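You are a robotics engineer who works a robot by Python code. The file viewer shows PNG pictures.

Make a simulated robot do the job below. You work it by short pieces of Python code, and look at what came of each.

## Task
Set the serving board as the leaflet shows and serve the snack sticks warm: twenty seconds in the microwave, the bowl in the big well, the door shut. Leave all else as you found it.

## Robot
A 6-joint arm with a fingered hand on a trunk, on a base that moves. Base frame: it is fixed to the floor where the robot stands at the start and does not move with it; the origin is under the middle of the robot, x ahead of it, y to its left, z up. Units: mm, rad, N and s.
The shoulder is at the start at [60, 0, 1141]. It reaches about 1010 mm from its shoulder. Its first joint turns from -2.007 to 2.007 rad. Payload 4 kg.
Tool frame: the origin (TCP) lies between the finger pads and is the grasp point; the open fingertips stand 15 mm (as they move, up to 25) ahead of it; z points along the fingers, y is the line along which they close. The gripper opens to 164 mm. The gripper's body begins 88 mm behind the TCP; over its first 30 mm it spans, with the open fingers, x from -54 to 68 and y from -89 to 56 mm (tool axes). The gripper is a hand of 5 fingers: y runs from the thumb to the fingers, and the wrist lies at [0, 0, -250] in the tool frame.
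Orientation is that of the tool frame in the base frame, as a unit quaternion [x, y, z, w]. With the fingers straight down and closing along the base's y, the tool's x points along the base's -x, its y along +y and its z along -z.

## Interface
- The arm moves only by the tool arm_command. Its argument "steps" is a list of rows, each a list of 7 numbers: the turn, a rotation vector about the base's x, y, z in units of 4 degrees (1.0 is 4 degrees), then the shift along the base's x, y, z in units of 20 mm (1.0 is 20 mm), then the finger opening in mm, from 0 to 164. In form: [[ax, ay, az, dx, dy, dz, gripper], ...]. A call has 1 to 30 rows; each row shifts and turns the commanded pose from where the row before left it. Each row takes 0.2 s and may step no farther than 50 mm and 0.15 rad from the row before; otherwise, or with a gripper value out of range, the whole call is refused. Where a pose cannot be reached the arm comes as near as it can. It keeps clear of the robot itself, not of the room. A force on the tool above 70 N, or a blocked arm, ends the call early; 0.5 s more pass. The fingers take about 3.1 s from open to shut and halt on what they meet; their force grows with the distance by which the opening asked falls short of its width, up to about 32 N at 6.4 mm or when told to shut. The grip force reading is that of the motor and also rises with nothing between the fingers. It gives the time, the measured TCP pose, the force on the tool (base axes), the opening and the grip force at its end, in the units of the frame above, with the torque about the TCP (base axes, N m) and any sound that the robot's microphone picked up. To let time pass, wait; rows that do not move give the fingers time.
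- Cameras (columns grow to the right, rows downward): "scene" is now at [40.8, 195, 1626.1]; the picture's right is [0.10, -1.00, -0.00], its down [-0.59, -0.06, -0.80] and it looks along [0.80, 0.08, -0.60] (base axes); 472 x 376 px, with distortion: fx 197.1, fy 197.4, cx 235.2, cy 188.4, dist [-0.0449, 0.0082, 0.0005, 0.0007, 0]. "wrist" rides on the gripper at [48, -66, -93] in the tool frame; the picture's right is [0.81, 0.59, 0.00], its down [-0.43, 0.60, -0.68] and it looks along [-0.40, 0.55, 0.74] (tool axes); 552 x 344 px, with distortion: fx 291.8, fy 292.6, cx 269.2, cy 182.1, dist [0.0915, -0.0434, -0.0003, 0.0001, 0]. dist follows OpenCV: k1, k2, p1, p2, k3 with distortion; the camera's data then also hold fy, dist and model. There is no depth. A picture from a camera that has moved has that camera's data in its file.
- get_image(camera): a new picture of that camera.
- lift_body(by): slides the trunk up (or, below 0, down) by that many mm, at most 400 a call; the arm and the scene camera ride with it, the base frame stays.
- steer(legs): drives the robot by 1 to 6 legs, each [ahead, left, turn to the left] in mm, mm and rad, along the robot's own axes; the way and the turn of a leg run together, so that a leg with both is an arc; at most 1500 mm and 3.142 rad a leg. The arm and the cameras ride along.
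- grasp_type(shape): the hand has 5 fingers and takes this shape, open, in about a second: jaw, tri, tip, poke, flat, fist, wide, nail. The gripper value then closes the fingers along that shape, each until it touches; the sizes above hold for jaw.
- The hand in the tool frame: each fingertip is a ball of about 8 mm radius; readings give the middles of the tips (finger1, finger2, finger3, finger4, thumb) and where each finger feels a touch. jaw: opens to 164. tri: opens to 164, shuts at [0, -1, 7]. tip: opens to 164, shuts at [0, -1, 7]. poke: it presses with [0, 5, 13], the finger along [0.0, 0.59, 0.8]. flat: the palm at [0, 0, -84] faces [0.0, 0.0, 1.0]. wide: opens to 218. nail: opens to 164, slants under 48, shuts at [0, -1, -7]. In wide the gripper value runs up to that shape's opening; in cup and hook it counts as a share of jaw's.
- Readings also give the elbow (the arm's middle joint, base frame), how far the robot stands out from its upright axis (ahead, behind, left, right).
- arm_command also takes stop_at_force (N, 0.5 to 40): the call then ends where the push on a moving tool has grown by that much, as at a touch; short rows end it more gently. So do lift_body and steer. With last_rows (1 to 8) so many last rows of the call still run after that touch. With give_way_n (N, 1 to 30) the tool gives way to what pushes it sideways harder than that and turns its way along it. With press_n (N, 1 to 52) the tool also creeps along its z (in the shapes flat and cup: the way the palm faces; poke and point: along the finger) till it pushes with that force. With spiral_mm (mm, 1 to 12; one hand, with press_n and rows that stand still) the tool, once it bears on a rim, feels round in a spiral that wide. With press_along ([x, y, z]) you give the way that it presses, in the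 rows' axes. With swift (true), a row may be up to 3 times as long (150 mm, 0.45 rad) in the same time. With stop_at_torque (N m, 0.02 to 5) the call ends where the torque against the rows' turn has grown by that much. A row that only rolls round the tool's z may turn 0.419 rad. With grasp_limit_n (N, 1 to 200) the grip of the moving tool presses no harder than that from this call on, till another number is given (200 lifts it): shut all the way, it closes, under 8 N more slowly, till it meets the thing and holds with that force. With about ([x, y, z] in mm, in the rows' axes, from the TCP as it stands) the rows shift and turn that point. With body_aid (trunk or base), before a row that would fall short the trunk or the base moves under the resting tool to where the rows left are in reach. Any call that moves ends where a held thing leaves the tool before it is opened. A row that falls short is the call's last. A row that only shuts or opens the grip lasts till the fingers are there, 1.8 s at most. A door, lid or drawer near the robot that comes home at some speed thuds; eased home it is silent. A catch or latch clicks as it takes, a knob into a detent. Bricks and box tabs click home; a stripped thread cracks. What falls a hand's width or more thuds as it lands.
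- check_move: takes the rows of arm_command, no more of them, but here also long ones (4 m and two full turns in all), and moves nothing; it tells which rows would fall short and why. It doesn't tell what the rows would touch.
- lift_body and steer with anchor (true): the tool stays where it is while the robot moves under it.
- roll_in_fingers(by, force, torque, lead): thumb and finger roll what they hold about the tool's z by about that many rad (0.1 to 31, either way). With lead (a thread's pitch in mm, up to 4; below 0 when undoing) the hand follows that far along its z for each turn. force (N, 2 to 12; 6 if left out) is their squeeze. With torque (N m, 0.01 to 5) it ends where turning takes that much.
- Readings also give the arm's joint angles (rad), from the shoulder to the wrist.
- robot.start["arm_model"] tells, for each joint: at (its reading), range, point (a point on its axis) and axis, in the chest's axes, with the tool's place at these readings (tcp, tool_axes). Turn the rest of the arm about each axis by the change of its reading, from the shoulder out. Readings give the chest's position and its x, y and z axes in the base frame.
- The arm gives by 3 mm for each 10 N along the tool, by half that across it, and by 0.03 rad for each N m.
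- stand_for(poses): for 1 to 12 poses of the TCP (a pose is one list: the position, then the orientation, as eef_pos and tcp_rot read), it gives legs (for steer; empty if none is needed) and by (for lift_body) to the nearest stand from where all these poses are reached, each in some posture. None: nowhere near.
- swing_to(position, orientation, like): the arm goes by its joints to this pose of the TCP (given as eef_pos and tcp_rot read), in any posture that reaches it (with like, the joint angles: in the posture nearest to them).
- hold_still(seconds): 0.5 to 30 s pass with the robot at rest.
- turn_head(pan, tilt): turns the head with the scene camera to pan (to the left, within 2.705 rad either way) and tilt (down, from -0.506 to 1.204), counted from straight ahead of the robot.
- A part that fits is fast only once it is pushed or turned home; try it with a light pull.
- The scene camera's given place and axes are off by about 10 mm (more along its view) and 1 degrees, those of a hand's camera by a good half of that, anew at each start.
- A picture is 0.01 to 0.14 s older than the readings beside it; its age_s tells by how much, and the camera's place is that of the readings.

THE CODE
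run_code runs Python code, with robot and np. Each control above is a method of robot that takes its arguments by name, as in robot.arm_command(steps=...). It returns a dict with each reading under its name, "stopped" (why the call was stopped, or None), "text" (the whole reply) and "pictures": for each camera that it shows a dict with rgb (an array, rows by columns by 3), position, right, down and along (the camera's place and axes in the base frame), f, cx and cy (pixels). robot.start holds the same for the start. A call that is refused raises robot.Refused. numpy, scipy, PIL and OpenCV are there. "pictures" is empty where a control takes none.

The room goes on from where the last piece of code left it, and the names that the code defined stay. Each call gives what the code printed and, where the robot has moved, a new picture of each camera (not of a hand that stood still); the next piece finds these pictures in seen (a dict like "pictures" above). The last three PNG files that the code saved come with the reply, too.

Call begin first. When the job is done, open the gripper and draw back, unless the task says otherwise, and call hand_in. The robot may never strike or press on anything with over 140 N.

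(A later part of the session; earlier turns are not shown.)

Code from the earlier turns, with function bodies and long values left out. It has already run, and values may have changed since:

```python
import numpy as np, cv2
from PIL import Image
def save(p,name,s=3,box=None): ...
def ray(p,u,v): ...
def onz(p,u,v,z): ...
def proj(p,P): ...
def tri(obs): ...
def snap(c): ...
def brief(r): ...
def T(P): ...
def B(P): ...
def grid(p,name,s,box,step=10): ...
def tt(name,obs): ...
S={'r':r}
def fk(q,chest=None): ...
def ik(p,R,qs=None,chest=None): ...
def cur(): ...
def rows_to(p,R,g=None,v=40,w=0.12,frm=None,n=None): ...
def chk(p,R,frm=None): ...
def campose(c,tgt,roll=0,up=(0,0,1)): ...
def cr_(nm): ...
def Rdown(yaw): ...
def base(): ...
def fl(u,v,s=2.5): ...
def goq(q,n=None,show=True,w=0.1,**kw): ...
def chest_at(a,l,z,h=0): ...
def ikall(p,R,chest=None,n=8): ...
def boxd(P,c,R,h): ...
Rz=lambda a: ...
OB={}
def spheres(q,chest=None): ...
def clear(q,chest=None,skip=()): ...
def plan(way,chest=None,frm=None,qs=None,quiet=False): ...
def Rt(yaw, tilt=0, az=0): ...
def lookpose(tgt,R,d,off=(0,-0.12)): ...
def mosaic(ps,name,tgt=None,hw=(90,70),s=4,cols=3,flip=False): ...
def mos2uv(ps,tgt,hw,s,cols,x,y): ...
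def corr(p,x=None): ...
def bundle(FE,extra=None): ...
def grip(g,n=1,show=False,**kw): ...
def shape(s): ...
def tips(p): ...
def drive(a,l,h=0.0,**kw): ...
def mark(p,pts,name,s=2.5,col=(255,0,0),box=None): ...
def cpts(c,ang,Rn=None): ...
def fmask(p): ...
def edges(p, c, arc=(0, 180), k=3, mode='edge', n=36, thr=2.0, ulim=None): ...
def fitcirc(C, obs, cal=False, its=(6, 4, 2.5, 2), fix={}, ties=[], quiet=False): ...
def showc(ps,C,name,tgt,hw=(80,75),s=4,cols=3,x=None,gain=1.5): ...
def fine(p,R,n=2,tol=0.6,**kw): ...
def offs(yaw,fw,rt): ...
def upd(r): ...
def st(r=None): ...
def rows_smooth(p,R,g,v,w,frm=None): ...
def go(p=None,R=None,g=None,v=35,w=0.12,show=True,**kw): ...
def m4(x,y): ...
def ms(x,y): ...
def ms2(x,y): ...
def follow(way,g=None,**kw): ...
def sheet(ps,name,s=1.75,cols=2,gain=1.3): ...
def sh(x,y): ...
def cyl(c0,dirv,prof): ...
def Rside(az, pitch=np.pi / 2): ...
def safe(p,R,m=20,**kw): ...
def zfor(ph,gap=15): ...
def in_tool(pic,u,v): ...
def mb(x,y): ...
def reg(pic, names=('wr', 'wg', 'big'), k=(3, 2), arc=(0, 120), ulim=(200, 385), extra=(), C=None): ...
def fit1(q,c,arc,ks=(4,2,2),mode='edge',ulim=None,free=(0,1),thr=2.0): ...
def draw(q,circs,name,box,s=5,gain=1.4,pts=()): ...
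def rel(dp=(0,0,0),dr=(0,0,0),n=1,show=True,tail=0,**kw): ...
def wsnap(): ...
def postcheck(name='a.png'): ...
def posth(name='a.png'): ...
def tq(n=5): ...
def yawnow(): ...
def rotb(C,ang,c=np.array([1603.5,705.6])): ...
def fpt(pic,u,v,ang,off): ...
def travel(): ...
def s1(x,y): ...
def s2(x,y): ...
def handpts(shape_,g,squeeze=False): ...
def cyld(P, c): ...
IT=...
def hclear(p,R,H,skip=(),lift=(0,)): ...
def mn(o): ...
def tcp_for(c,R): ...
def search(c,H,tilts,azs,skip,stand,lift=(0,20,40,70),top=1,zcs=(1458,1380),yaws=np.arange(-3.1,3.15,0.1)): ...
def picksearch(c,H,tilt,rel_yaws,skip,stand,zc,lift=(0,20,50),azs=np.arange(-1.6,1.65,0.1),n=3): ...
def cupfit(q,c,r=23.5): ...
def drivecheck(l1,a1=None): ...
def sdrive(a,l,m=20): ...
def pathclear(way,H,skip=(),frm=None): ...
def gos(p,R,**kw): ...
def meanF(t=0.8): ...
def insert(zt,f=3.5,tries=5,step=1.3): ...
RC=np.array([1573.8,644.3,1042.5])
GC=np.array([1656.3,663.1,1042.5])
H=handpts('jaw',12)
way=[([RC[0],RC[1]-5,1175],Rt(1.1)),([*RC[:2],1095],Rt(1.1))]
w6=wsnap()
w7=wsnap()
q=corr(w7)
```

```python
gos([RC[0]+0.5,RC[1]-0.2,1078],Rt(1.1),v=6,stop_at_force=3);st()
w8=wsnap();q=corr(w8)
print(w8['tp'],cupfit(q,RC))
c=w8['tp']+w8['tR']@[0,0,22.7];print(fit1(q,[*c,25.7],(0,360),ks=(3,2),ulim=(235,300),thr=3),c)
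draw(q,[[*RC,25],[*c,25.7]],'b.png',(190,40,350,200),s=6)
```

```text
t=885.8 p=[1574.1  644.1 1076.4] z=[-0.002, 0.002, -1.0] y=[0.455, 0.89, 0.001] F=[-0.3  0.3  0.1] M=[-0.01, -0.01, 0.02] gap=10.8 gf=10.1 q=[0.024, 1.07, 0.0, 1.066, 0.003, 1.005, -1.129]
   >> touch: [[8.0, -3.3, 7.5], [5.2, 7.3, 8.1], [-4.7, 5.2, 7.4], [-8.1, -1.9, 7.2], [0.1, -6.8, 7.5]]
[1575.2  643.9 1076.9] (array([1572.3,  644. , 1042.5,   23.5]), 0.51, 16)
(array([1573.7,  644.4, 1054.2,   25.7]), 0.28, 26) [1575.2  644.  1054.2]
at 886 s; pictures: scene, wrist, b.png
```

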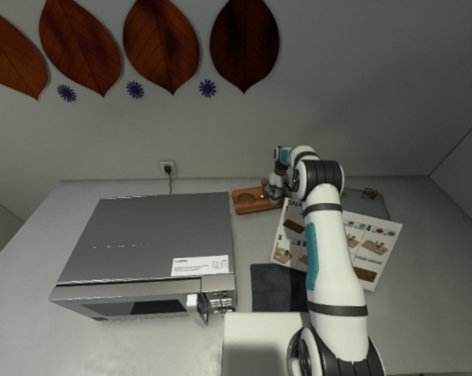

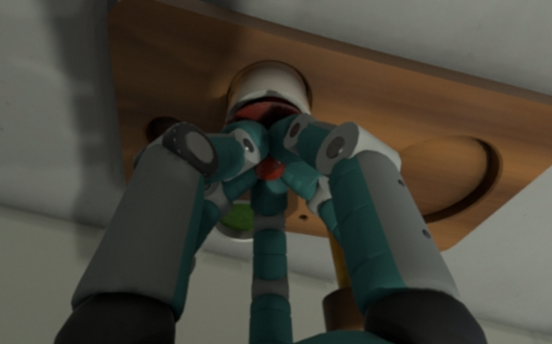

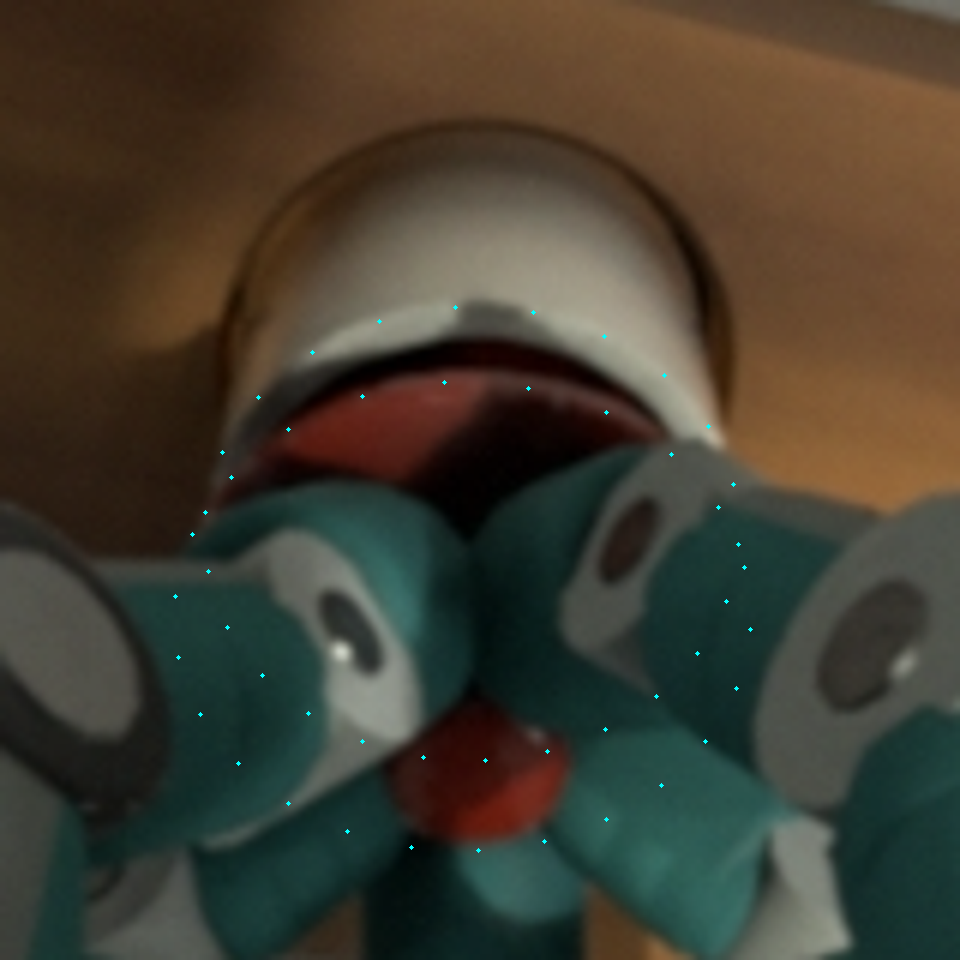

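```python
rel([-0.5,0,0],show=False)
r=rel([0,0,-16],n=20,stop_at_force=2.5)
print(meanF());st()
w9=wsnap();sheet([w9],'a.png',s=3,cols=1,gain=1.5)
```

```text
!! 890.5 stopped in row 19: the force on the tool changed by as much as was asked; the commanded pose now lies on the row's line, as far along as the tool got
t=890.5 p=[1573.1  643.3 1064.7] z=[-0.002, 0.002, -1.0] y=[0.455, 0.89, 0.001] F=[-0.1 -0.  -0.3] M=[-0.0, -0.03, 0.0] gap=10.3 gf=10.0 q=[0.024, 1.089, 0.0, 1.065, 0.003, 0.988, -1.129]
   >> touch: [[8.4, -3.4, 7.4], [5.5, 7.4, 6.9], [-5.2, 6.2, 6.6], [-6.6, -1.8, 7.2], [-0.2, -8.7, 6.8]]
[-0.   0.1  0.7]
t=891.3 p=[1573.1  643.2 1064.7] z=[-0.002, 0.002, -1.0] y=[0.455, 0.89, 0.001] F=[-0.7  0.5  0.6] M=[-0.04, -0.01, 0.0] gap=10.3 gf=10.3 q=[0.024, 1.089, 0.0, 1.065, 0.003, 0.986, -1.129]
   >> mean force: [-0.01, 0.12, 0.67]
   >> touch: [[8.1, -3.7, 7.3], [5.0, 5.2, 7.5], [-5.2, 6.4, 6.9], [-7.1, -1.8, 6.3], [-0.1, -7.7, 7.2]]
at 891 s; pictures: scene, wrist, a.png
```

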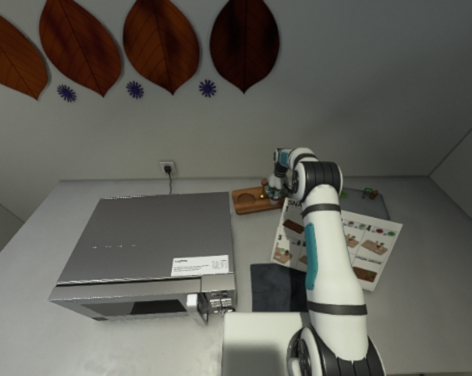

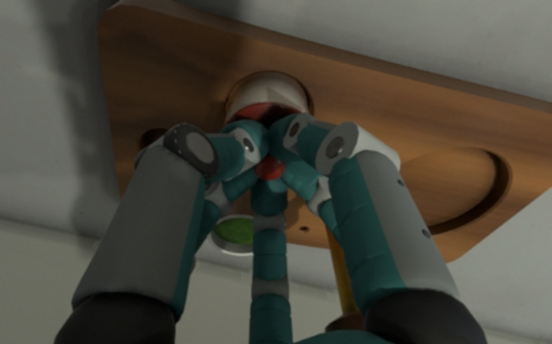

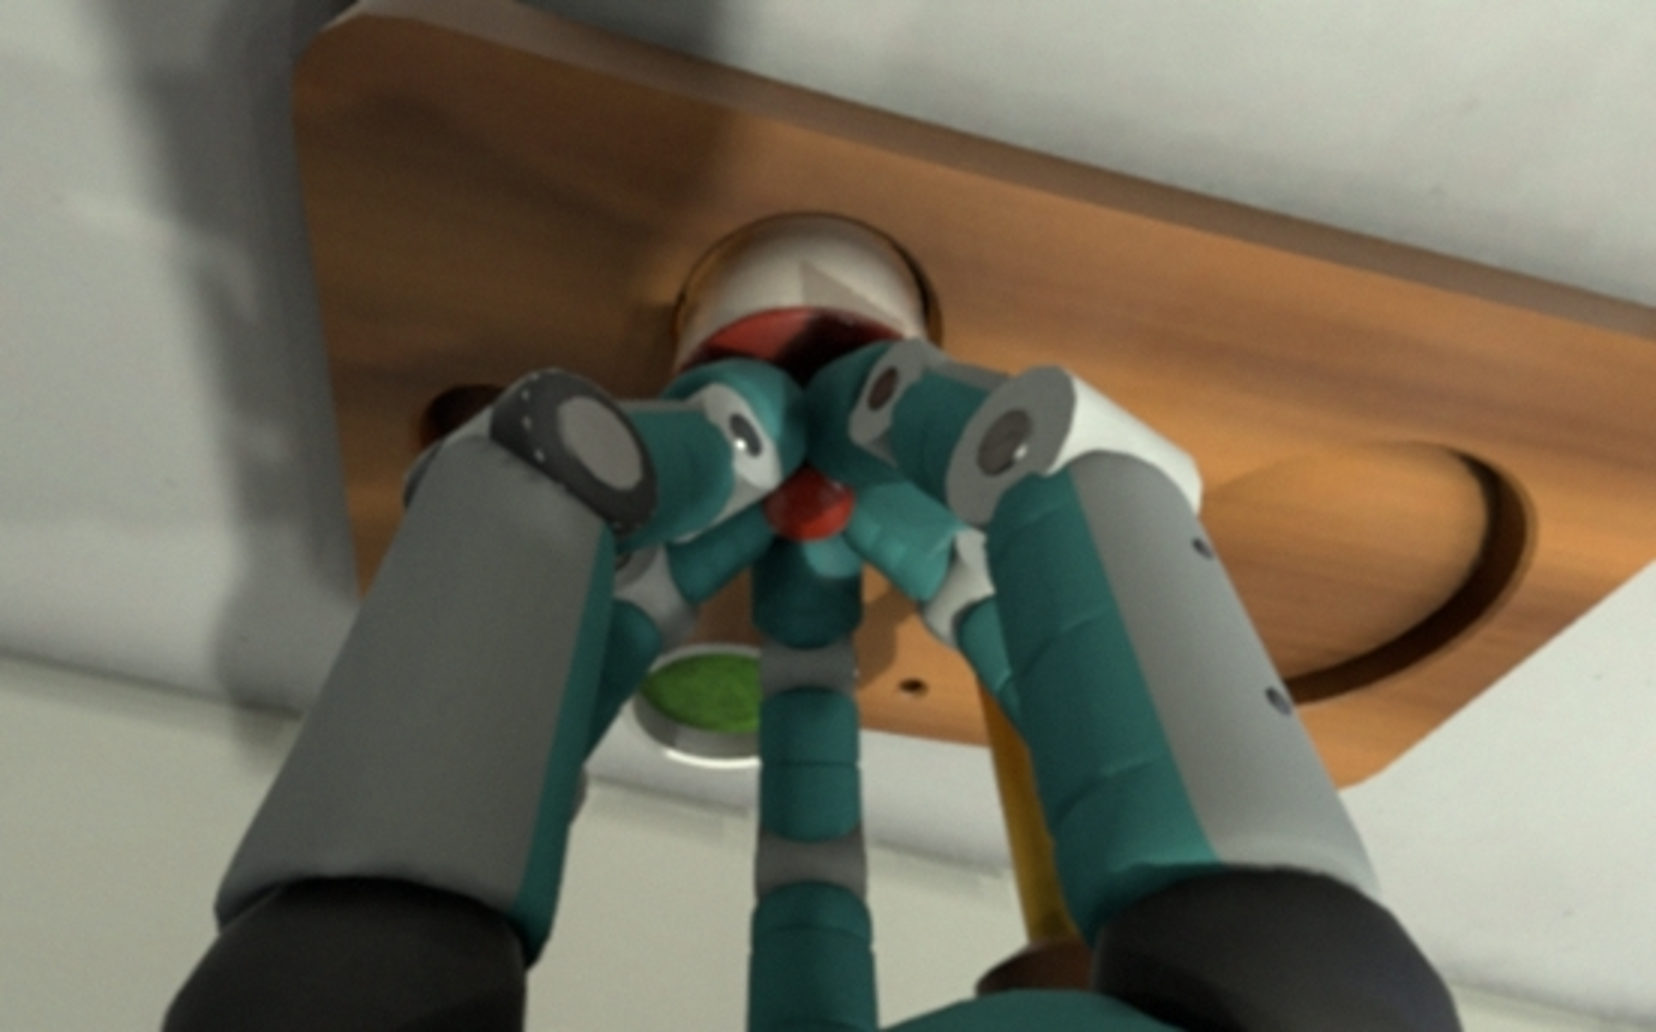

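```python
r=rel([0,0,-5],n=10,stop_at_force=6)
print(meanF())
grip(0,1,grasp_limit_n=4);grip(24,2,show=True)
p,R=cur()
gos(p+[0,0,30],R,v=8,stop_at_force=4)
gos([RC[0]-3,RC[1]-5,1135],R,v=12,stop_at_force=4);st()
w10=wsnap();q=corr(w10)
draw(q,[[*RC[:2],1042.5,25.7],[*RC[:2],1060,7.6]],'b.png',(190,20,350,180),s=6)
```

```text
!! 893.1 stopped in row 7: the force on the tool changed by as much as was asked; the commanded pose now lies on the row's line, as far along as the tool got
t=893.1 p=[1574.4  642.4 1064.7] z=[0.0, 0.002, -1.0] y=[0.455, 0.89, 0.002] F=[ 0.2 -0.4  0.8] M=[-0.0, -0.02, 0.01] gap=10.3 gf=9.3 q=[0.024, 1.091, 0.0, 1.061, 0.003, 0.988, -1.129]
   >> touch: [[6.1, -3.8, 6.9], [4.8, 6.1, 6.7], [-5.1, 5.8, 6.5], [-7.1, -1.8, 8.2], [0.6, -7.8, 7.5]]
[ 0.2 -0.   0.7]
t=896.0 p=[1574.3  642.4 1064.4] z=[-0.002, 0.002, -1.0] y=[0.455, 0.89, 0.001] F=[ 1.  -0.3  0.1] M=[0.04, 0.02, 0.01] gap=24.6 gf=0.1 q=[0.024, 1.091, 0.0, 1.061, 0.003, 0.988, -1.131]
   >> mean force: [-0.23, -0.23, 1.04]
t=899.9 p=[1571.6  640.  1133.3] z=[-0.002, 0.002, -1.0] y=[0.455, 0.89, 0.001] F=[-0.1  0.2 -0.1] M=[0.0, 0.0, -0.04] gap=24.4 gf=0.1 q=[0.03, 0.972, 0.0, 1.093, 0.003, 1.077, -1.134]
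at 900 s; pictures: scene, wrist, b.png
```

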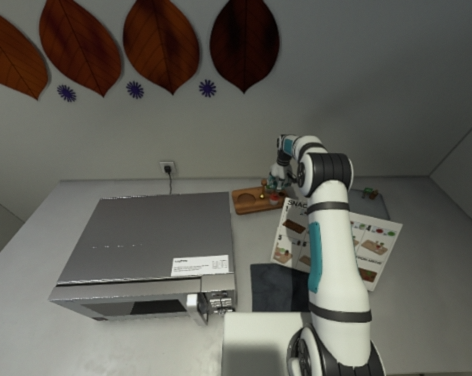

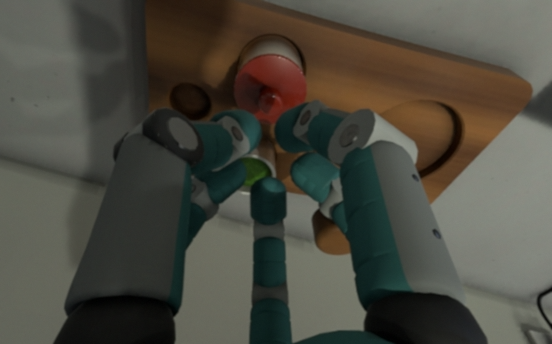

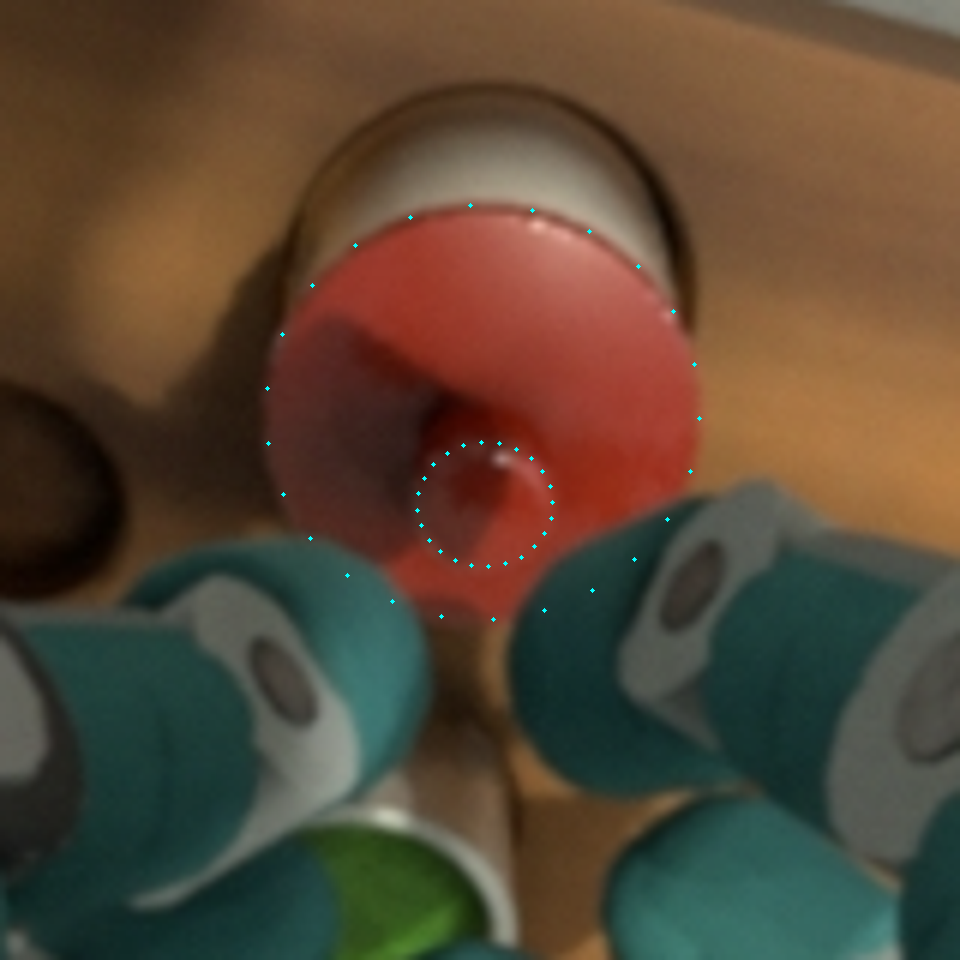

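```python
IT.pop('rl');IT['rc']=[[*RC[:2],1001,1047,26],[*RC[:2],1001,1061,8]]
H=handpts('jaw',24)
for tilt in (0.03,0.05,0.07,0.09):
  for az in (0,0.3):
    for zc in (1330,1377):
        o=[]
        for yaw in (1.15,):
            R=Rt(yaw,tilt,az);ch=chest_at(820,665,zc)
            for z in (1064,1100):
                p=np.array([*GC[:2],z-22])-R[:,2]*22
                q,e=ik(p,R,[0,1.3,0,0.7,0,1,-yaw],ch);o.append((round(e,1),round(float(q[3]),2),clear(q,ch)['leaf'][0]))
            p=np.array([*GC[:2],1064-22])-R[:,2]*22
            o.append(mn(hclear(p,R,H,skip=('gc',),lift=(0,20,40,70))))
        print(tilt,az,zc,o)
print(base(),S['r']['chest position'],T(S['r']['chest position']),chest_at(819,661,1377))
```

```text
0.03 0 1330 [(6.7, 0.21, 25), (7.3, 0.29, 57), ('post', 10.9, 0)]
0.03 0 1377 [(8.6, 0.21, 41), (6.9, 0.21, 63), ('post', 10.9, 0)]
0.03 0.3 1330 [(6.9, 0.21, 24), (7.6, 0.29, 57), ('post', 11.4, 0)]
0.03 0.3 1377 [(8.8, 0.21, 41), (7.2, 0.21, 63), ('post', 11.4, 0)]
0.05 0 1330 [(2.5, 0.21, 25), (2.8, 0.27, 55), ('post', 11.0, 0)]
0.05 0 1377 [(4.4, 0.21, 41), (2.7, 0.21, 63), ('post', 11.0, 0)]
0.05 0.3 1330 [(3.0, 0.21, 24), (3.3, 0.27, 55), ('post', 11.8, 0)]
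0.05 0.3 1377 [(4.9, 0.21, 40), (3.2, 0.21, 63), ('post', 11.8, 0)]
0.07 0 1330 [(0.0, 0.36, 42), (0.0, 0.36, 65), ('post', 10.3, 1)]
0.07 0 1377 [(0.2, 0.21, 40), (0.0, 0.35, 79), ('post', 10.3, 1)]
0.07 0.3 1330 [(0.0, 0.32, 38), (0.0, 0.32, 61), ('post', 10.4, 1)]
0.07 0.3 1377 [(0.9, 0.21, 40), (0.0, 0.31, 75), ('post', 10.4, 1)]
0.09 0 1330 [(0.0, 0.49, 55), (0.0, 0.49, 79), ('post', 8.4, 1)]
0.09 0 1377 [(0.0, 0.44, 63), (0.0, 0.48, 92), ('post', 8.4, 1)]
0.09 0.3 1330 [(0.0, 0.47, 52), (0.0, 0.47, 76), ('post', 8.6, 1)]
0.09 0.3 1377 [(0.0, 0.41, 60), (0.0, 0.46, 89), ('post', 8.6, 1)]
(array([818.9, 661.3]), -0.007) [982.2, 394.4, 1377.4] [ 824.4  663.8 1377.4] (array([ 976.2,  393.4, 1377. ]), array([[ 1. ,  0.3,  0. ],
       [-0.3,  1. , -0. ],
       [-0. ,  0. ,  1. ]]))
at 900 s; pictures: none, as the robot has not moved
```

```python
RPG=Rt(1.15,0.07,0.3);RKG=Rt(1.0,0.07,0.15)
safe([1548,570,1150],Rt(1.1),v=15,m=10,show=False)
sdrive(802,190);sdrive(818,150)
print(T(S['r']['chest position']))
GL=np.array([1640.9,234.5,997.4])
pk=GL-RKG[:,2]*22.7
ch0=T(S['r']['chest position'])
for zc in (1377,1340,1310):
    print(zc);plan([(pk+[-30,-10,120],RKG),(pk+[0,0,50],RKG),(pk,RKG)],chest=chest_at(ch0[0],ch0[1],zc))
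print(hclear(pk,RKG,H,skip=('gl',),lift=(0,30,60)))
```

```text
base (array([803.6, 207. ]), 0.002) None 2.9
base (array([824.7, 151.3]), 0.002) None 1.4
[ 825.5  150.9 1377. ]
1377
plan err 0.0 [-0.11, 1.43, 0.0, 0.55, 0.0, 1.1, -0.89] {'leaf': (65, 'upper'), 'wall': (99, 'palm'), 'table': (15, 'f4'), 'parts': (41, 'f4')}
1340
plan err 0.0 [-0.11, 1.34, 0.0, 0.61, 0.0, 1.12, -0.89] {'leaf': (59, 'upper'), 'wall': (99, 'palm'), 'table': (15, 'f4'), 'parts': (41, 'f4')}
1310
plan err 0.0 [-0.11, 1.29, 0.0, 0.64, 0.0, 1.15, -0.89] {'leaf': (50, 'upper'), 'wall': (99, 'palm'), 'table': (15, 'f4'), 'parts': (41, 'f4')}
{'hold': (93.3, 4), 'flag': (41.0, 4), 'post': (394.0, 1), 'board': (251.3, 1), 'tray': (11.8, 0), 'gc': (341.9, 1), 'rc': (326.3, 1)}
at 906 s; pictures: scene, wrist
```

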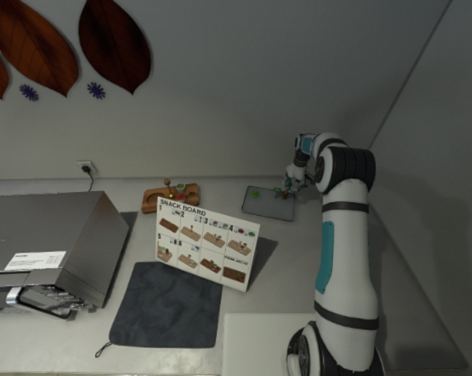

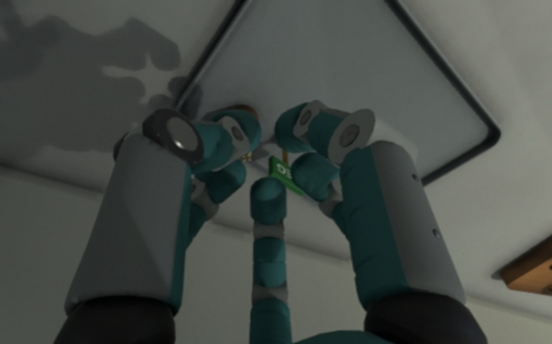

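```python
safe(pk+[-30,-10,120],RKG,v=20,show=False)
grip(45,1)
safe(pk+[0,0,45],RKG,v=12)
w11=wsnap();q=corr(w11)
f=fit1(q,[*GL,25.7],(0,360),ks=(4,2,2),thr=3,ulim=(235,305));print(f)
draw(q,[f[0],[*f[0][:2],1015,7.6]],'b.png',(190,30,350,190),s=6)
```

```text
t=912.9 p=[1639.6  233.1 1065.6] z=[0.066, 0.011, -0.998] y=[0.541, 0.839, 0.045] F=[-0.1 -0.   0.4] M=[0.02, 0.01, -0.01] gap=45.0 gf=0.1 q=[-0.103, 1.312, 0.0, 0.639, 0.005, 1.121, -0.895]
(array([1641. ,  233.4,  997.4,   25.7]), 0.24, 42)
at 913 s; pictures: scene, wrist, b.png
```

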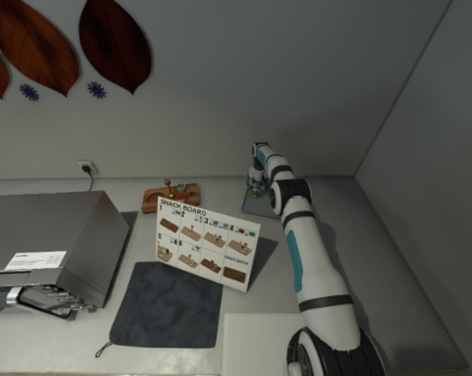

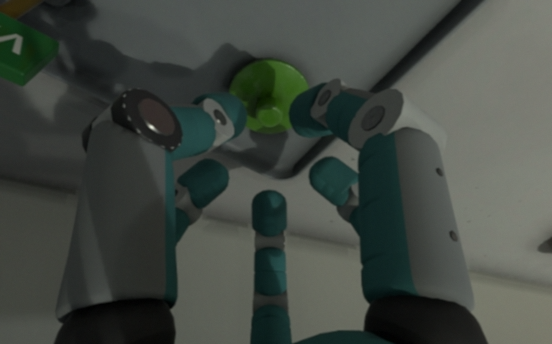

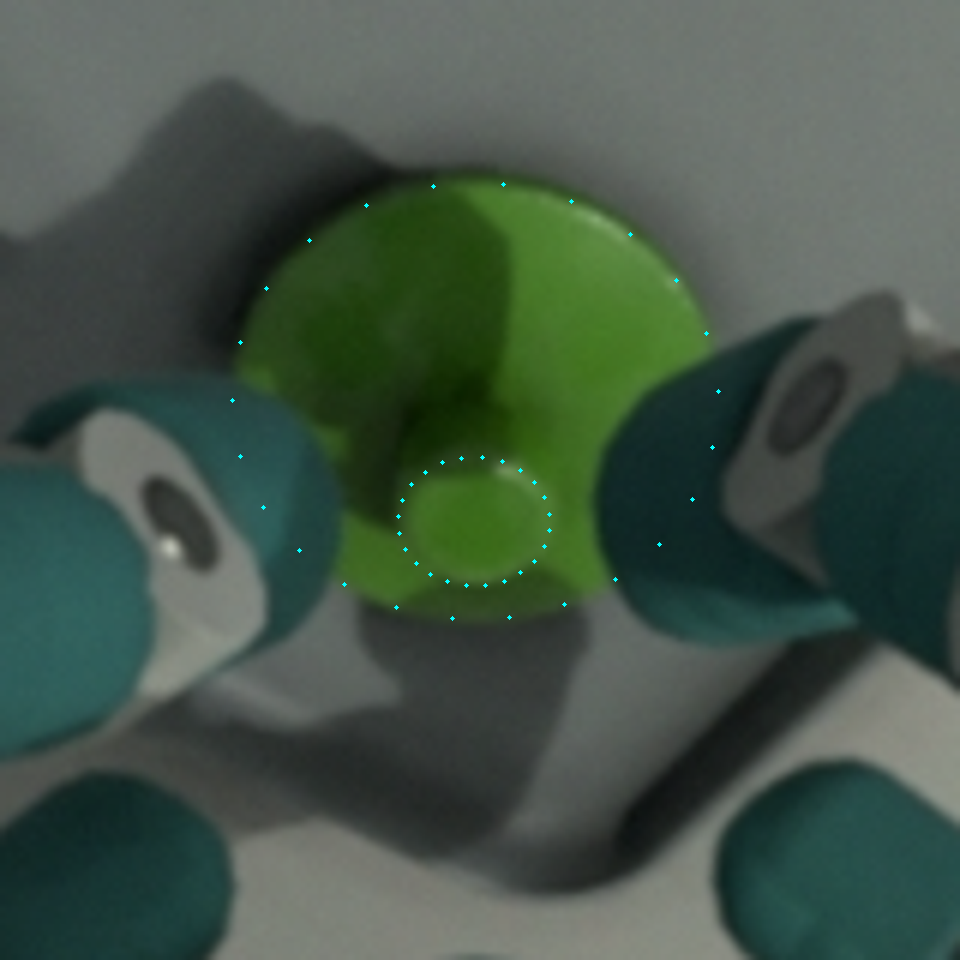

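```python
pk=np.array([1640.8,233.9,1012])-RKG[:,2]*7.5
grip(23,2,grasp_limit_n=4)
gos(pk+[0,0,7],RKG,v=7,stop_at_force=3)
w=wsnap();print(w['tp'],pk)
rel([0,0,-10],n=16,stop_at_force=1.3)
rel([0,0,0.7],tail=1)
grip(0,3,show=True,grasp_limit_n=4)
grip(0,2,show=True,grasp_limit_n=10)
w12=wsnap();LGin=w12['tR'].T@(np.array([1641,233.8,997.4])-w12['tp']);print(w12['tp'],LGin)
rel([0,0,25],n=10)
w13=wsnap();q=corr(w13)
c=w13['tp']+w13['tR']@LGin
draw(q,[[*c,25.7],[*c[:2],c[2]+17.6,7.6]],'b.png',(190,70,350,230),s=6,gain=2)
sheet([w12,w13],'a.png',s=1.75,gain=1.6)
```

```text
[1640.5  232.9 1025.4] [1640.3  233.8 1019.5]
   !! 920.0 stopped in row 14: the force on the tool changed by as much as was asked; the commanded pose now lies on the row's line, as far along as the tool got
t=920.0 p=[1640.8  233.4 1018.8] z=[0.067, 0.001, -0.998] y=[0.542, 0.84, 0.037] F=[-0.6  0.9  2. ] M=[-0.02, 0.03, 0.01] gap=23.2 gf=0.0 q=[-0.106, 1.431, 0.0, 0.531, -0.005, 1.112, -0.887]
   >> touch: [[16.1, -7.5, 15.1], -, -, -, -]
t=921.6 p=[1638.9  233.4 1019.6] z=[0.067, 0.001, -0.998] y=[0.542, 0.84, 0.037] F=[0.7 0.4 0.4] M=[-0.02, 0.01, -0.01] gap=23.3 gf=0.0 q=[-0.108, 1.422, 0.0, 0.546, -0.005, 1.105, -0.885]
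   >> touch: [[17.3, -7.3, 15.7], -, -, -, -]
t=923.1 p=[1640.1  233.6 1019.4] z=[0.067, 0.001, -0.998] y=[0.542, 0.84, 0.037] F=[0.9 0.4 2.2] M=[0.02, -0.03, 0.02] gap=9.5 gf=4.0 q=[-0.108, 1.421, 0.0, 0.546, -0.005, 1.105, -0.885]
   >> mean force: [-0.15, 0.12, 1.96]
   >> touch: [[5.6, -1.9, 7.6], [3.5, 5.3, 7.3], [-6.5, 6.8, 7.0], [-10.6, -2.9, 7.6], [-1.1, -7.1, 7.0]]
t=924.0 p=[1639.9  233.4 1019.2] z=[0.067, 0.001, -0.998] y=[0.542, 0.84, 0.037] F=[-0.4  0.3  2.6] M=[0.01, 0.0, -0.02] gap=9.5 gf=10.1 q=[-0.108, 1.421, 0.0, 0.546, -0.005, 1.105, -0.885]
   >> mean force: [0.28, 0.09, 2.2]
   >> touch: [[5.0, -0.9, 7.1], [2.6, 4.7, 6.8], [-6.6, 7.0, 5.6], [-10.1, -3.3, 7.4], [-0.8, -7.4, 7.2]]
[1640.6  232.8 1019.5] [ 1.4  0.2 22.1]
t=926.4 p=[1640.3  234.2 1042.8] z=[0.067, 0.001, -0.998] y=[0.542, 0.84, 0.037] F=[ 0.8 -0.3 -0.6] M=[-0.0, -0.02, -0.03] gap=10.6 gf=7.0 q=[-0.108, 1.365, 0.0, 0.592, -0.005, 1.115, -0.885]
   >> touch: [[5.7, -1.6, 7.7], [4.2, 4.5, 6.9], [-5.7, 7.0, 5.7], [-10.3, -2.7, 7.1], [-0.4, -7.9, 6.5]]
at 926 s; pictures: scene, wrist, b.png, a.png
```

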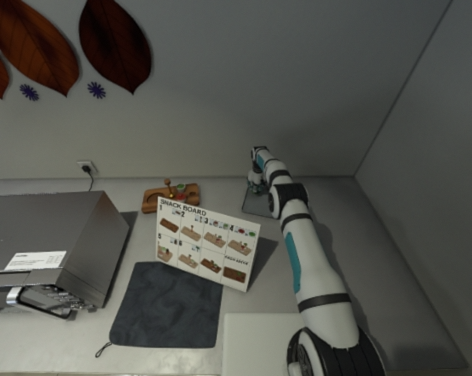

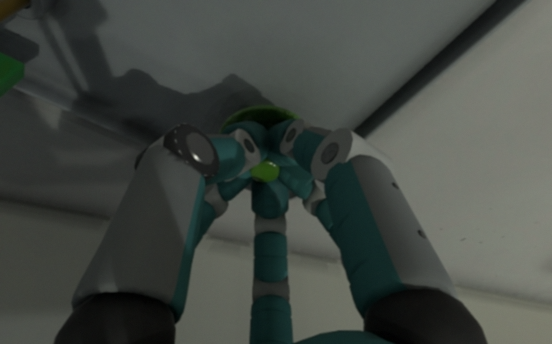

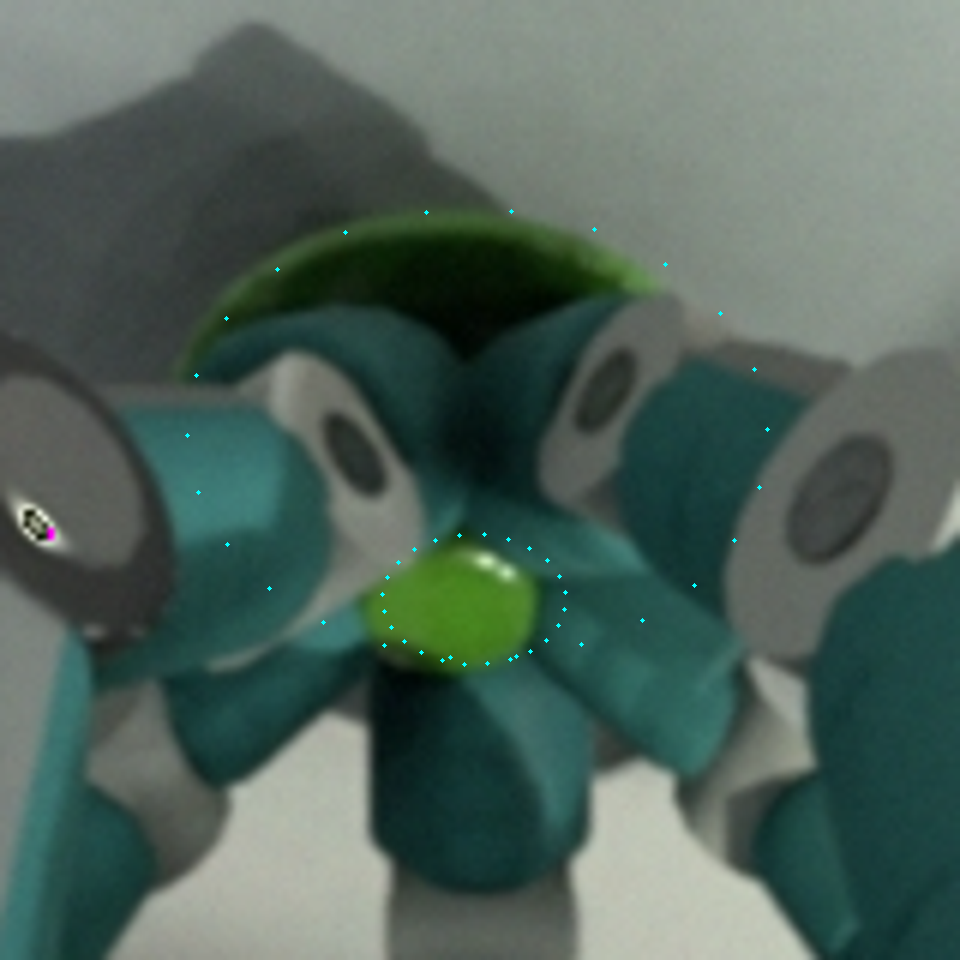

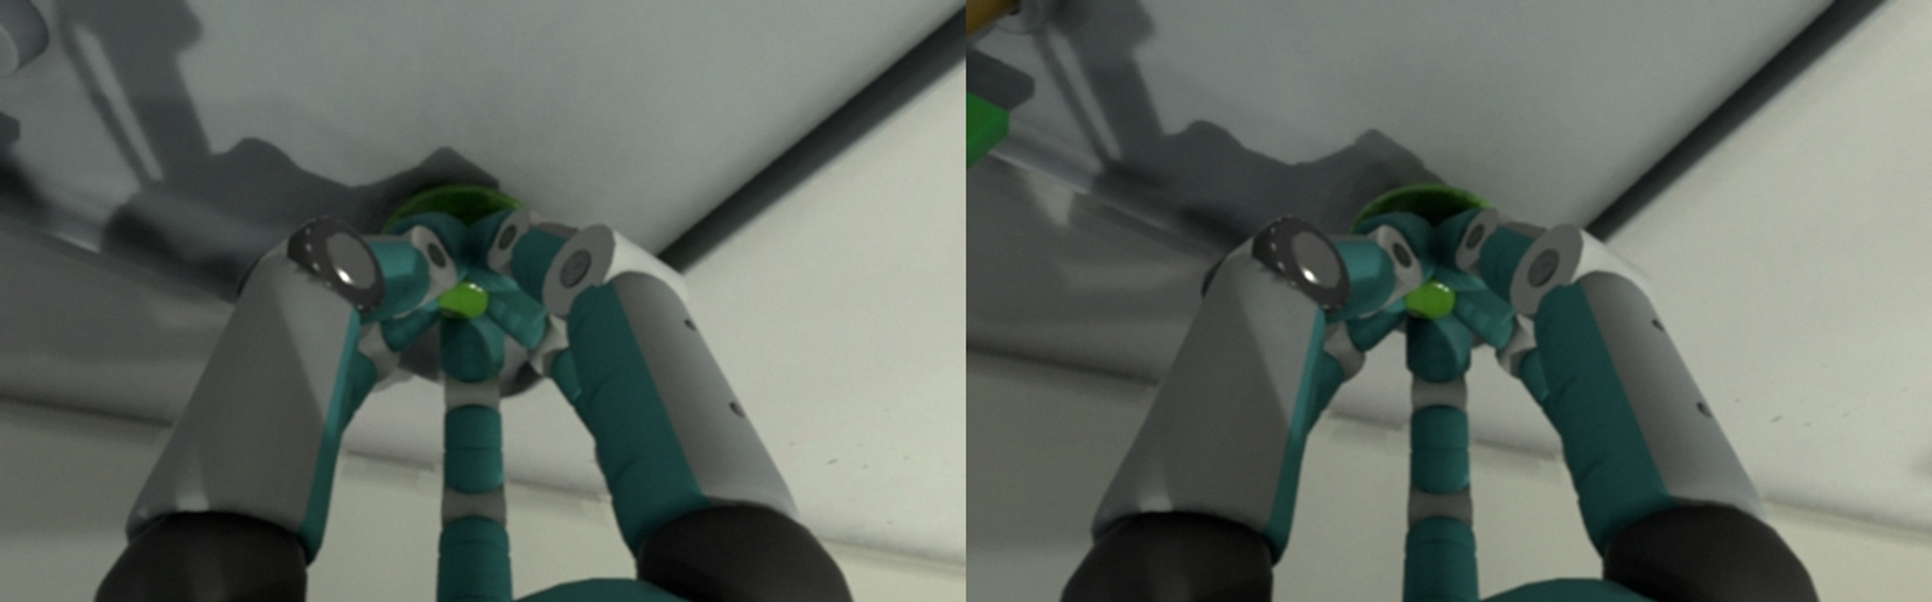

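```python
grip(0,3,show=True)
w13=wsnap();q=corr(w13);c=w13['tp']+w13['tR']@LGin
f=fit1(q,[*c,25.7],(0,360),ks=(4,2,2),ulim=(228,300),thr=3);print(f,c)
LG2=w13['tR'].T@(f[0][:3]-w13['tp']);print(LG2)
safe([1600,225,1120],RKG,v=8,show=False)
safe([1560,50,1140],RKG,v=12,show=False);st()
sdrive(806,630);sdrive(818,662);st()
print(T(S['r']['chest position']))
pl=GC-RPG@LG2;print(pl)
H=handpts('jaw',12)
way=[(pl+[0,-60,55],RPG),(pl+[0,0,45],RPG),(pl,RPG)]
print(pathclear(way,H,skip=('gc',)));plan(way)
```

```text
t=927.2 p=[1640.2  234.1 1042.8] z=[0.067, 0.001, -0.998] y=[0.542, 0.84, 0.037] F=[-0.5 -0.6 -0.5] M=[0.03, 0.03, 0.03] gap=10.8 gf=6.9 q=[-0.108, 1.365, 0.0, 0.592, -0.007, 1.115, -0.885]
   >> mean force: [0.09, 0.29, -0.15]
   >> touch: [[5.9, -1.1, 7.0], [4.0, 5.2, 6.5], [-5.7, 6.8, 6.4], [-10.2, -2.1, 7.2], [-1.3, -7.6, 6.6]]
(array([1642.8,  233.7, 1021.2,   25.7]), 0.76, 30) [1640.9  234.4 1021.2]
[-0.6  0.7 22.2]
t=935.5 p=[1559.6   49.3 1141.3] z=[0.073, 0.016, -0.997] y=[0.537, 0.842, 0.053] F=[-0.8 -0.2 -0.5] M=[-0.02, -0.03, -0.01] gap=10.1 gf=7.3 q=[0.162, 0.894, 0.0, 1.222, 0.035, 0.956, -1.183]
   >> touch: [[5.9, -1.2, 7.8], [3.7, 5.4, 7.1], [-5.8, 6.7, 7.2], [-10.2, -3.4, 7.1], [-0.8, -7.2, 7.3]]
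base (array([802.9, 642.4]), 0.006) None 3.6
base (array([817.7, 659.3]), -0.002) None 1.4
t=940.5 p=[1555.9  558.1 1141.8] z=[0.071, 0.017, -0.997] y=[0.535, 0.843, 0.052] F=[ 0.7  0.4 -1. ] M=[-0.02, -0.01, 0.0] gap=9.6 gf=6.8 q=[0.162, 0.894, 0.0, 1.22, 0.035, 0.956, -1.183]
   >> touch: [[4.7, -1.7, 6.8], [3.9, 4.9, 7.2], [-6.7, 7.1, 6.7], [-10.2, -3.3, 7.1], [-1.0, -6.9, 6.5]]
[ 821.8  660.4 1377.2]
[1654.   662.3 1064.6]
{'post': (9.8, 1), 'board': (34.7, 0), 'rc': (31.6, 0)}
plan err 0.0 [0.0, 1.48, 0.0, 0.33, 0.02, 1.27, -1.16] {'mw': (125, 'upper'), 'leaf': (53, 'fore'), 'wall': (84, 'palm'), 'table': (60, 'f0'), 'post': (1, 'palm')}
at 941 s; pictures: scene, wrist
```

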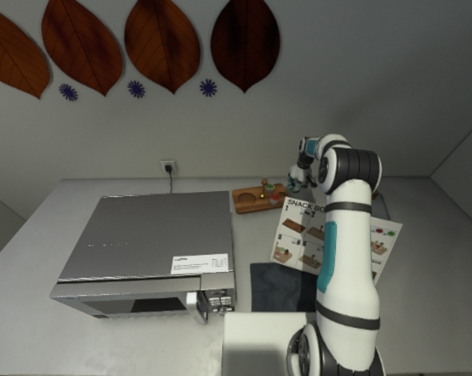

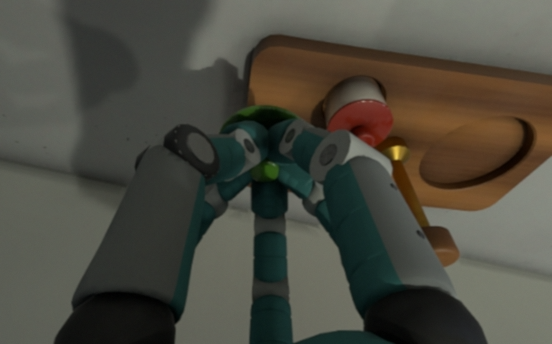

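```python
gos(pl+[0,-60,58],RPG,v=10,stop_at_force=4)
gos(pl+[0,0,42],RPG,v=8,stop_at_force=3);st()
w14=wsnap();q=corr(w14);f1=cupfit(q,GC);print(w14['tp'],f1)
draw(q,[[*GC,23.5],[*GC[:2],1014,25]],'a.png',(170,20,370,220),s=5)
```

```text
t=949.2 p=[1653.5  661.8 1106. ] z=[0.065, 0.022, -0.998] y=[0.406, 0.913, 0.047] F=[ 0.6 -0.9 -0.6] M=[0.02, 0.03, 0.05] gap=10.1 gf=6.9 q=[0.007, 1.377, 0.0, 0.412, 0.026, 1.285, -1.164]
   >> touch: [[4.6, -1.0, 6.3], [3.3, 5.2, 6.6], [-5.7, 7.0, 6.9], [-9.7, -3.1, 6.6], [-1.2, -6.8, 7.1]]
[1654.6  661.5 1105.8] (array([1655.3,  661.9, 1042.5,   23.5]), 0.24, 47)
at 949 s; pictures: scene, wrist, a.png
```

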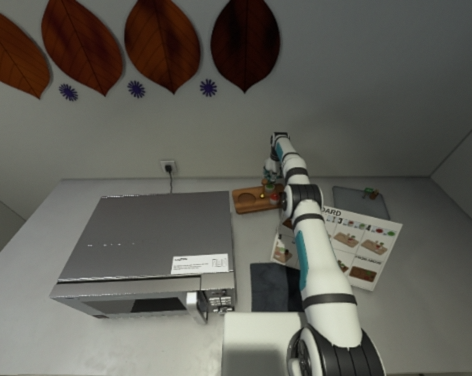

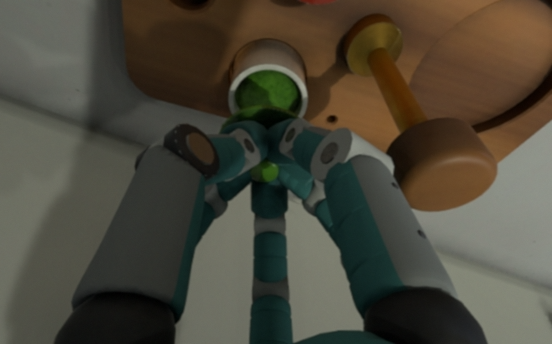

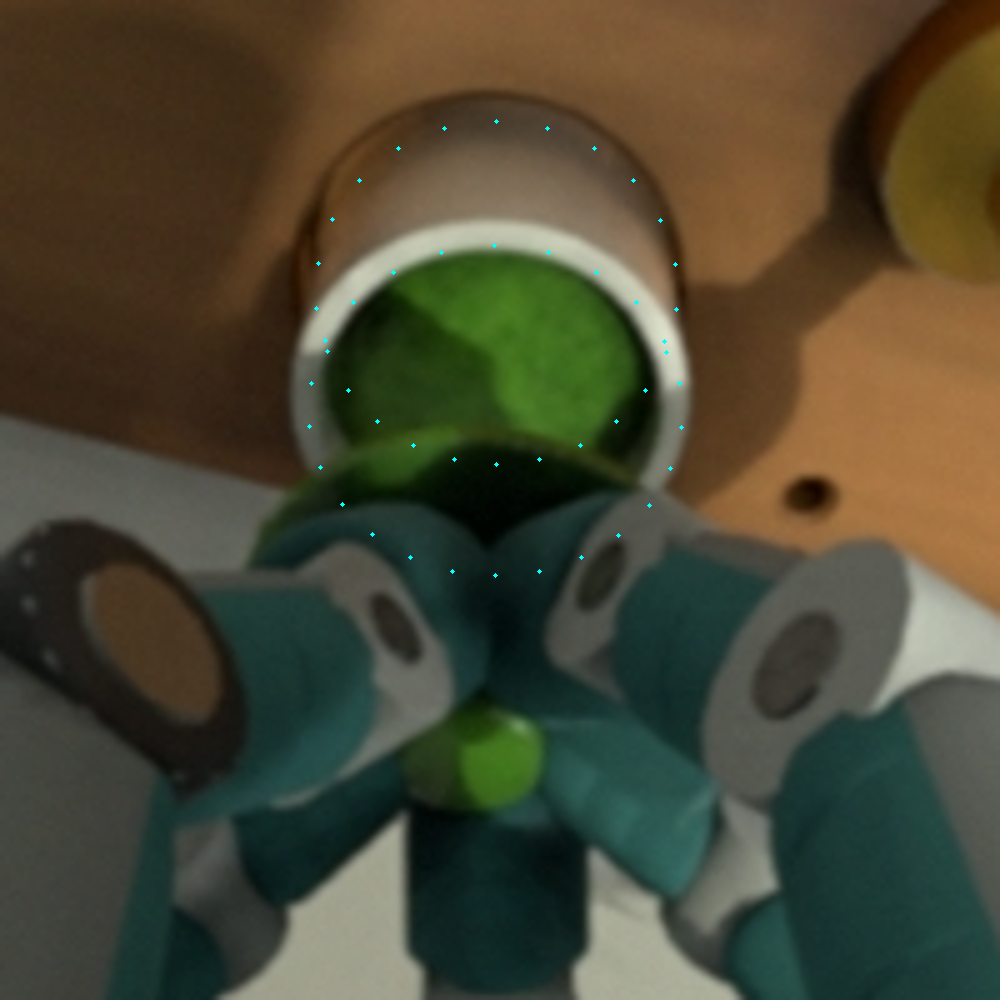

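```python
rel([-1.3,-0.2,-28],n=10,stop_at_force=3)
w15=wsnap();q=corr(w15);f1=cupfit(q,GC);c=w15['tp']+w15['tR']@LG2;print(w15['tp'],f1,c)
draw(q,[f1[0],[*c,25.7]],'a.png',(190,40,350,200),s=6)
```

```text
t=951.7 p=[1652.7  660.4 1078.2] z=[0.064, 0.024, -0.998] y=[0.404, 0.913, 0.048] F=[-0.9 -0.2 -0.3] M=[-0.01, -0.0, 0.0] gap=10.2 gf=7.0 q=[0.009, 1.412, 0.0, 0.417, 0.026, 1.246, -1.168]
   >> touch: [[6.8, -0.5, 6.3], [2.6, 4.7, 7.3], [-6.0, 6.7, 6.9], [-9.7, -3.2, 7.4], [-1.1, -7.2, 7.0]]
[1653.4  660.3 1078.1] (array([1656. ,  663.1, 1042.5,   23.5]), 0.47, 10) [1655.7  661.2 1055.9]
at 952 s; pictures: scene, wrist, a.png
```

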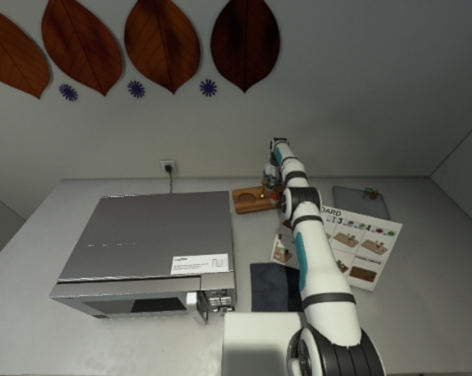

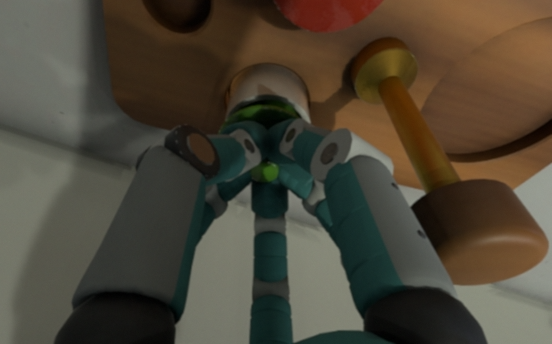

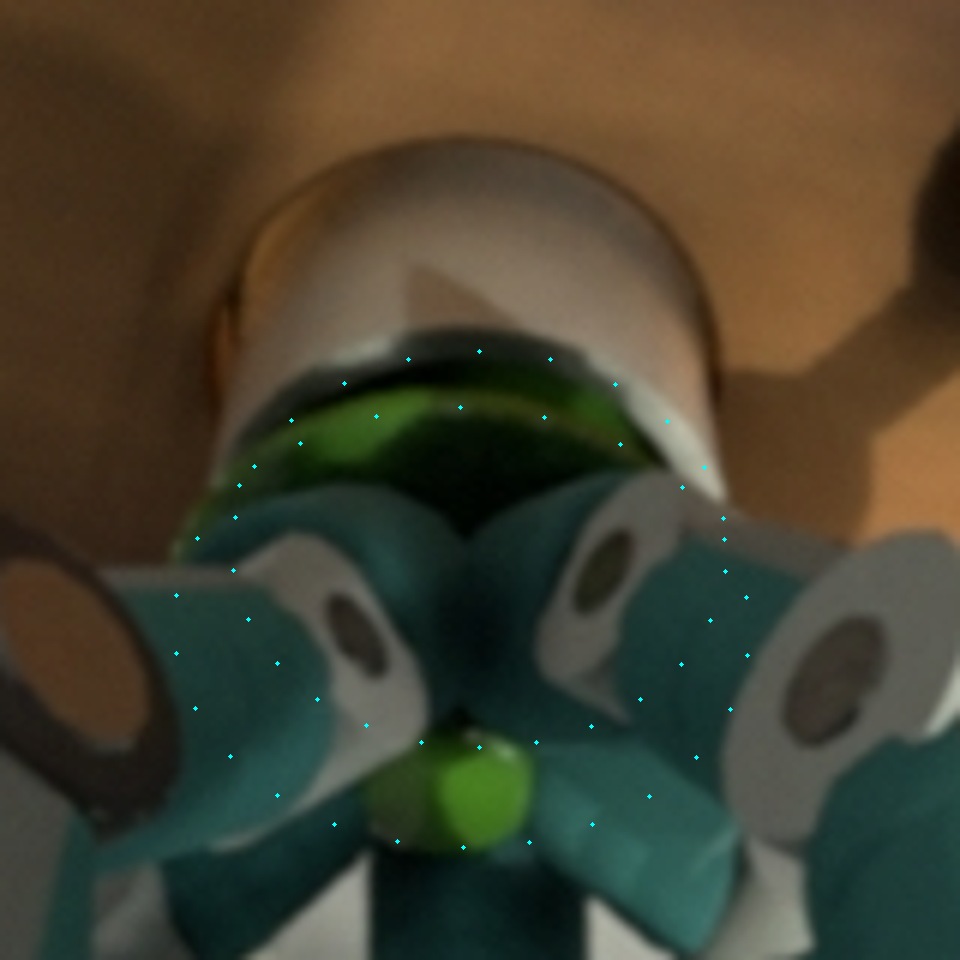

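```python
rel([0,1.9,-3],n=3,tail=1,show=False)
w15=wsnap();q=corr(w15);draw(q,[],'a.png',(190,40,350,200),s=6)
r=rel([0,0,-15],n=20,stop_at_force=2.5)
print(meanF());st()
w16=wsnap();q=corr(w16);draw(q,[],'b.png',(190,40,350,200),s=6)
```

```text
Traceback (most recent call last):
  File "code126", line 2, in <module>
    w15=wsnap();q=corr(w15);draw(q,[],'a.png',(190,40,350,200),s=6)
                            ~~~~^^^^^^^^^^^^^^^^^^^^^^^^^^^^^^^^^^^
  File "code72", line 31, in draw
    return mark(q,[T(x_) for c in circs for x_ in cpts(c,np.linspace(0,6.283,24,endpoint=False))]+list(pts),name,s,(0,255,255),box)
  File "code30", line 15, in mark
    for u,v in proj(p,[B(x) for x in pts]):
               ~~~~^^^^^^^^^^^^^^^^^^^^^^^
  File "code2", line 11, in proj
    P=np.atleast_2d(np.array(P,float))-p['position']
      ~~~~~~~~~~~~~~~~~~~~~~~~~~~~~~~~^~~~~~~~~~~~~~
ValueError: operands could not be broadcast together with shapes (1,0) (3,)
at 953 s; pictures: scene, wrist
```

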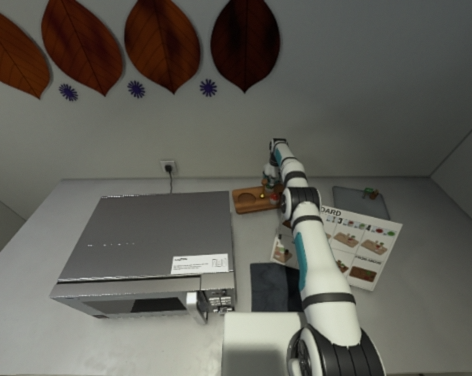

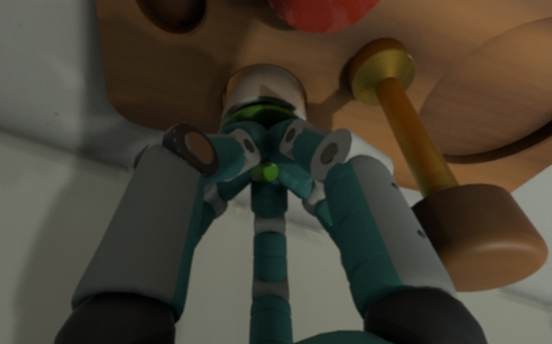

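```python
def crop(p,name,box,s=5,gain=1.4):
    im=Image.fromarray(np.clip(p['rgb']*gain,0,255).astype(np.uint8)).crop(box);im.resize((int(im.width*s),int(im.height*s)),Image.BICUBIC).save(name)
crop(w15,'a.png',(190,40,350,200),6)
r=rel([0,0,-15],n=20,stop_at_force=2.5)
print(meanF());st()
w16=wsnap();crop(w16,'b.png',(190,40,350,200),6)
```

```text
!! 956.6 stopped in row 16: the force on the tool changed by as much as was asked; the commanded pose now lies on the row's line, as far along as the tool got
t=956.6 p=[1652.   663.1 1065. ] z=[0.064, 0.024, -0.998] y=[0.404, 0.913, 0.048] F=[-0.  -0.3  1.1] M=[-0.04, 0.05, 0.0] gap=10.8 gf=8.6 q=[0.005, 1.442, 0.0, 0.391, 0.026, 1.243, -1.164]
   >> touch: [[7.0, -0.9, 7.7], [2.8, 5.0, 7.2], [-6.2, 7.8, 7.7], [-10.0, -2.8, 7.0], [0.4, -7.0, 6.9]]
[-0.4 -0.1  1.2]
t=957.4 p=[1652.1  663.3 1065. ] z=[0.064, 0.024, -0.998] y=[0.404, 0.913, 0.048] F=[-0.1  0.8  0.6] M=[-0.03, 0.03, 0.01] gap=10.3 gf=7.0 q=[0.005, 1.442, 0.0, 0.391, 0.024, 1.243, -1.164]
   >> mean force: [-0.43, -0.02, 1.18]
   >> touch: [[5.6, -1.1, 7.0], [2.4, 4.9, 6.7], [-5.5, 7.9, 7.6], [-10.0, -3.8, 7.1], [-1.6, -6.4, 7.6]]
at 957 s; pictures: scene, wrist, a.png, b.png
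```

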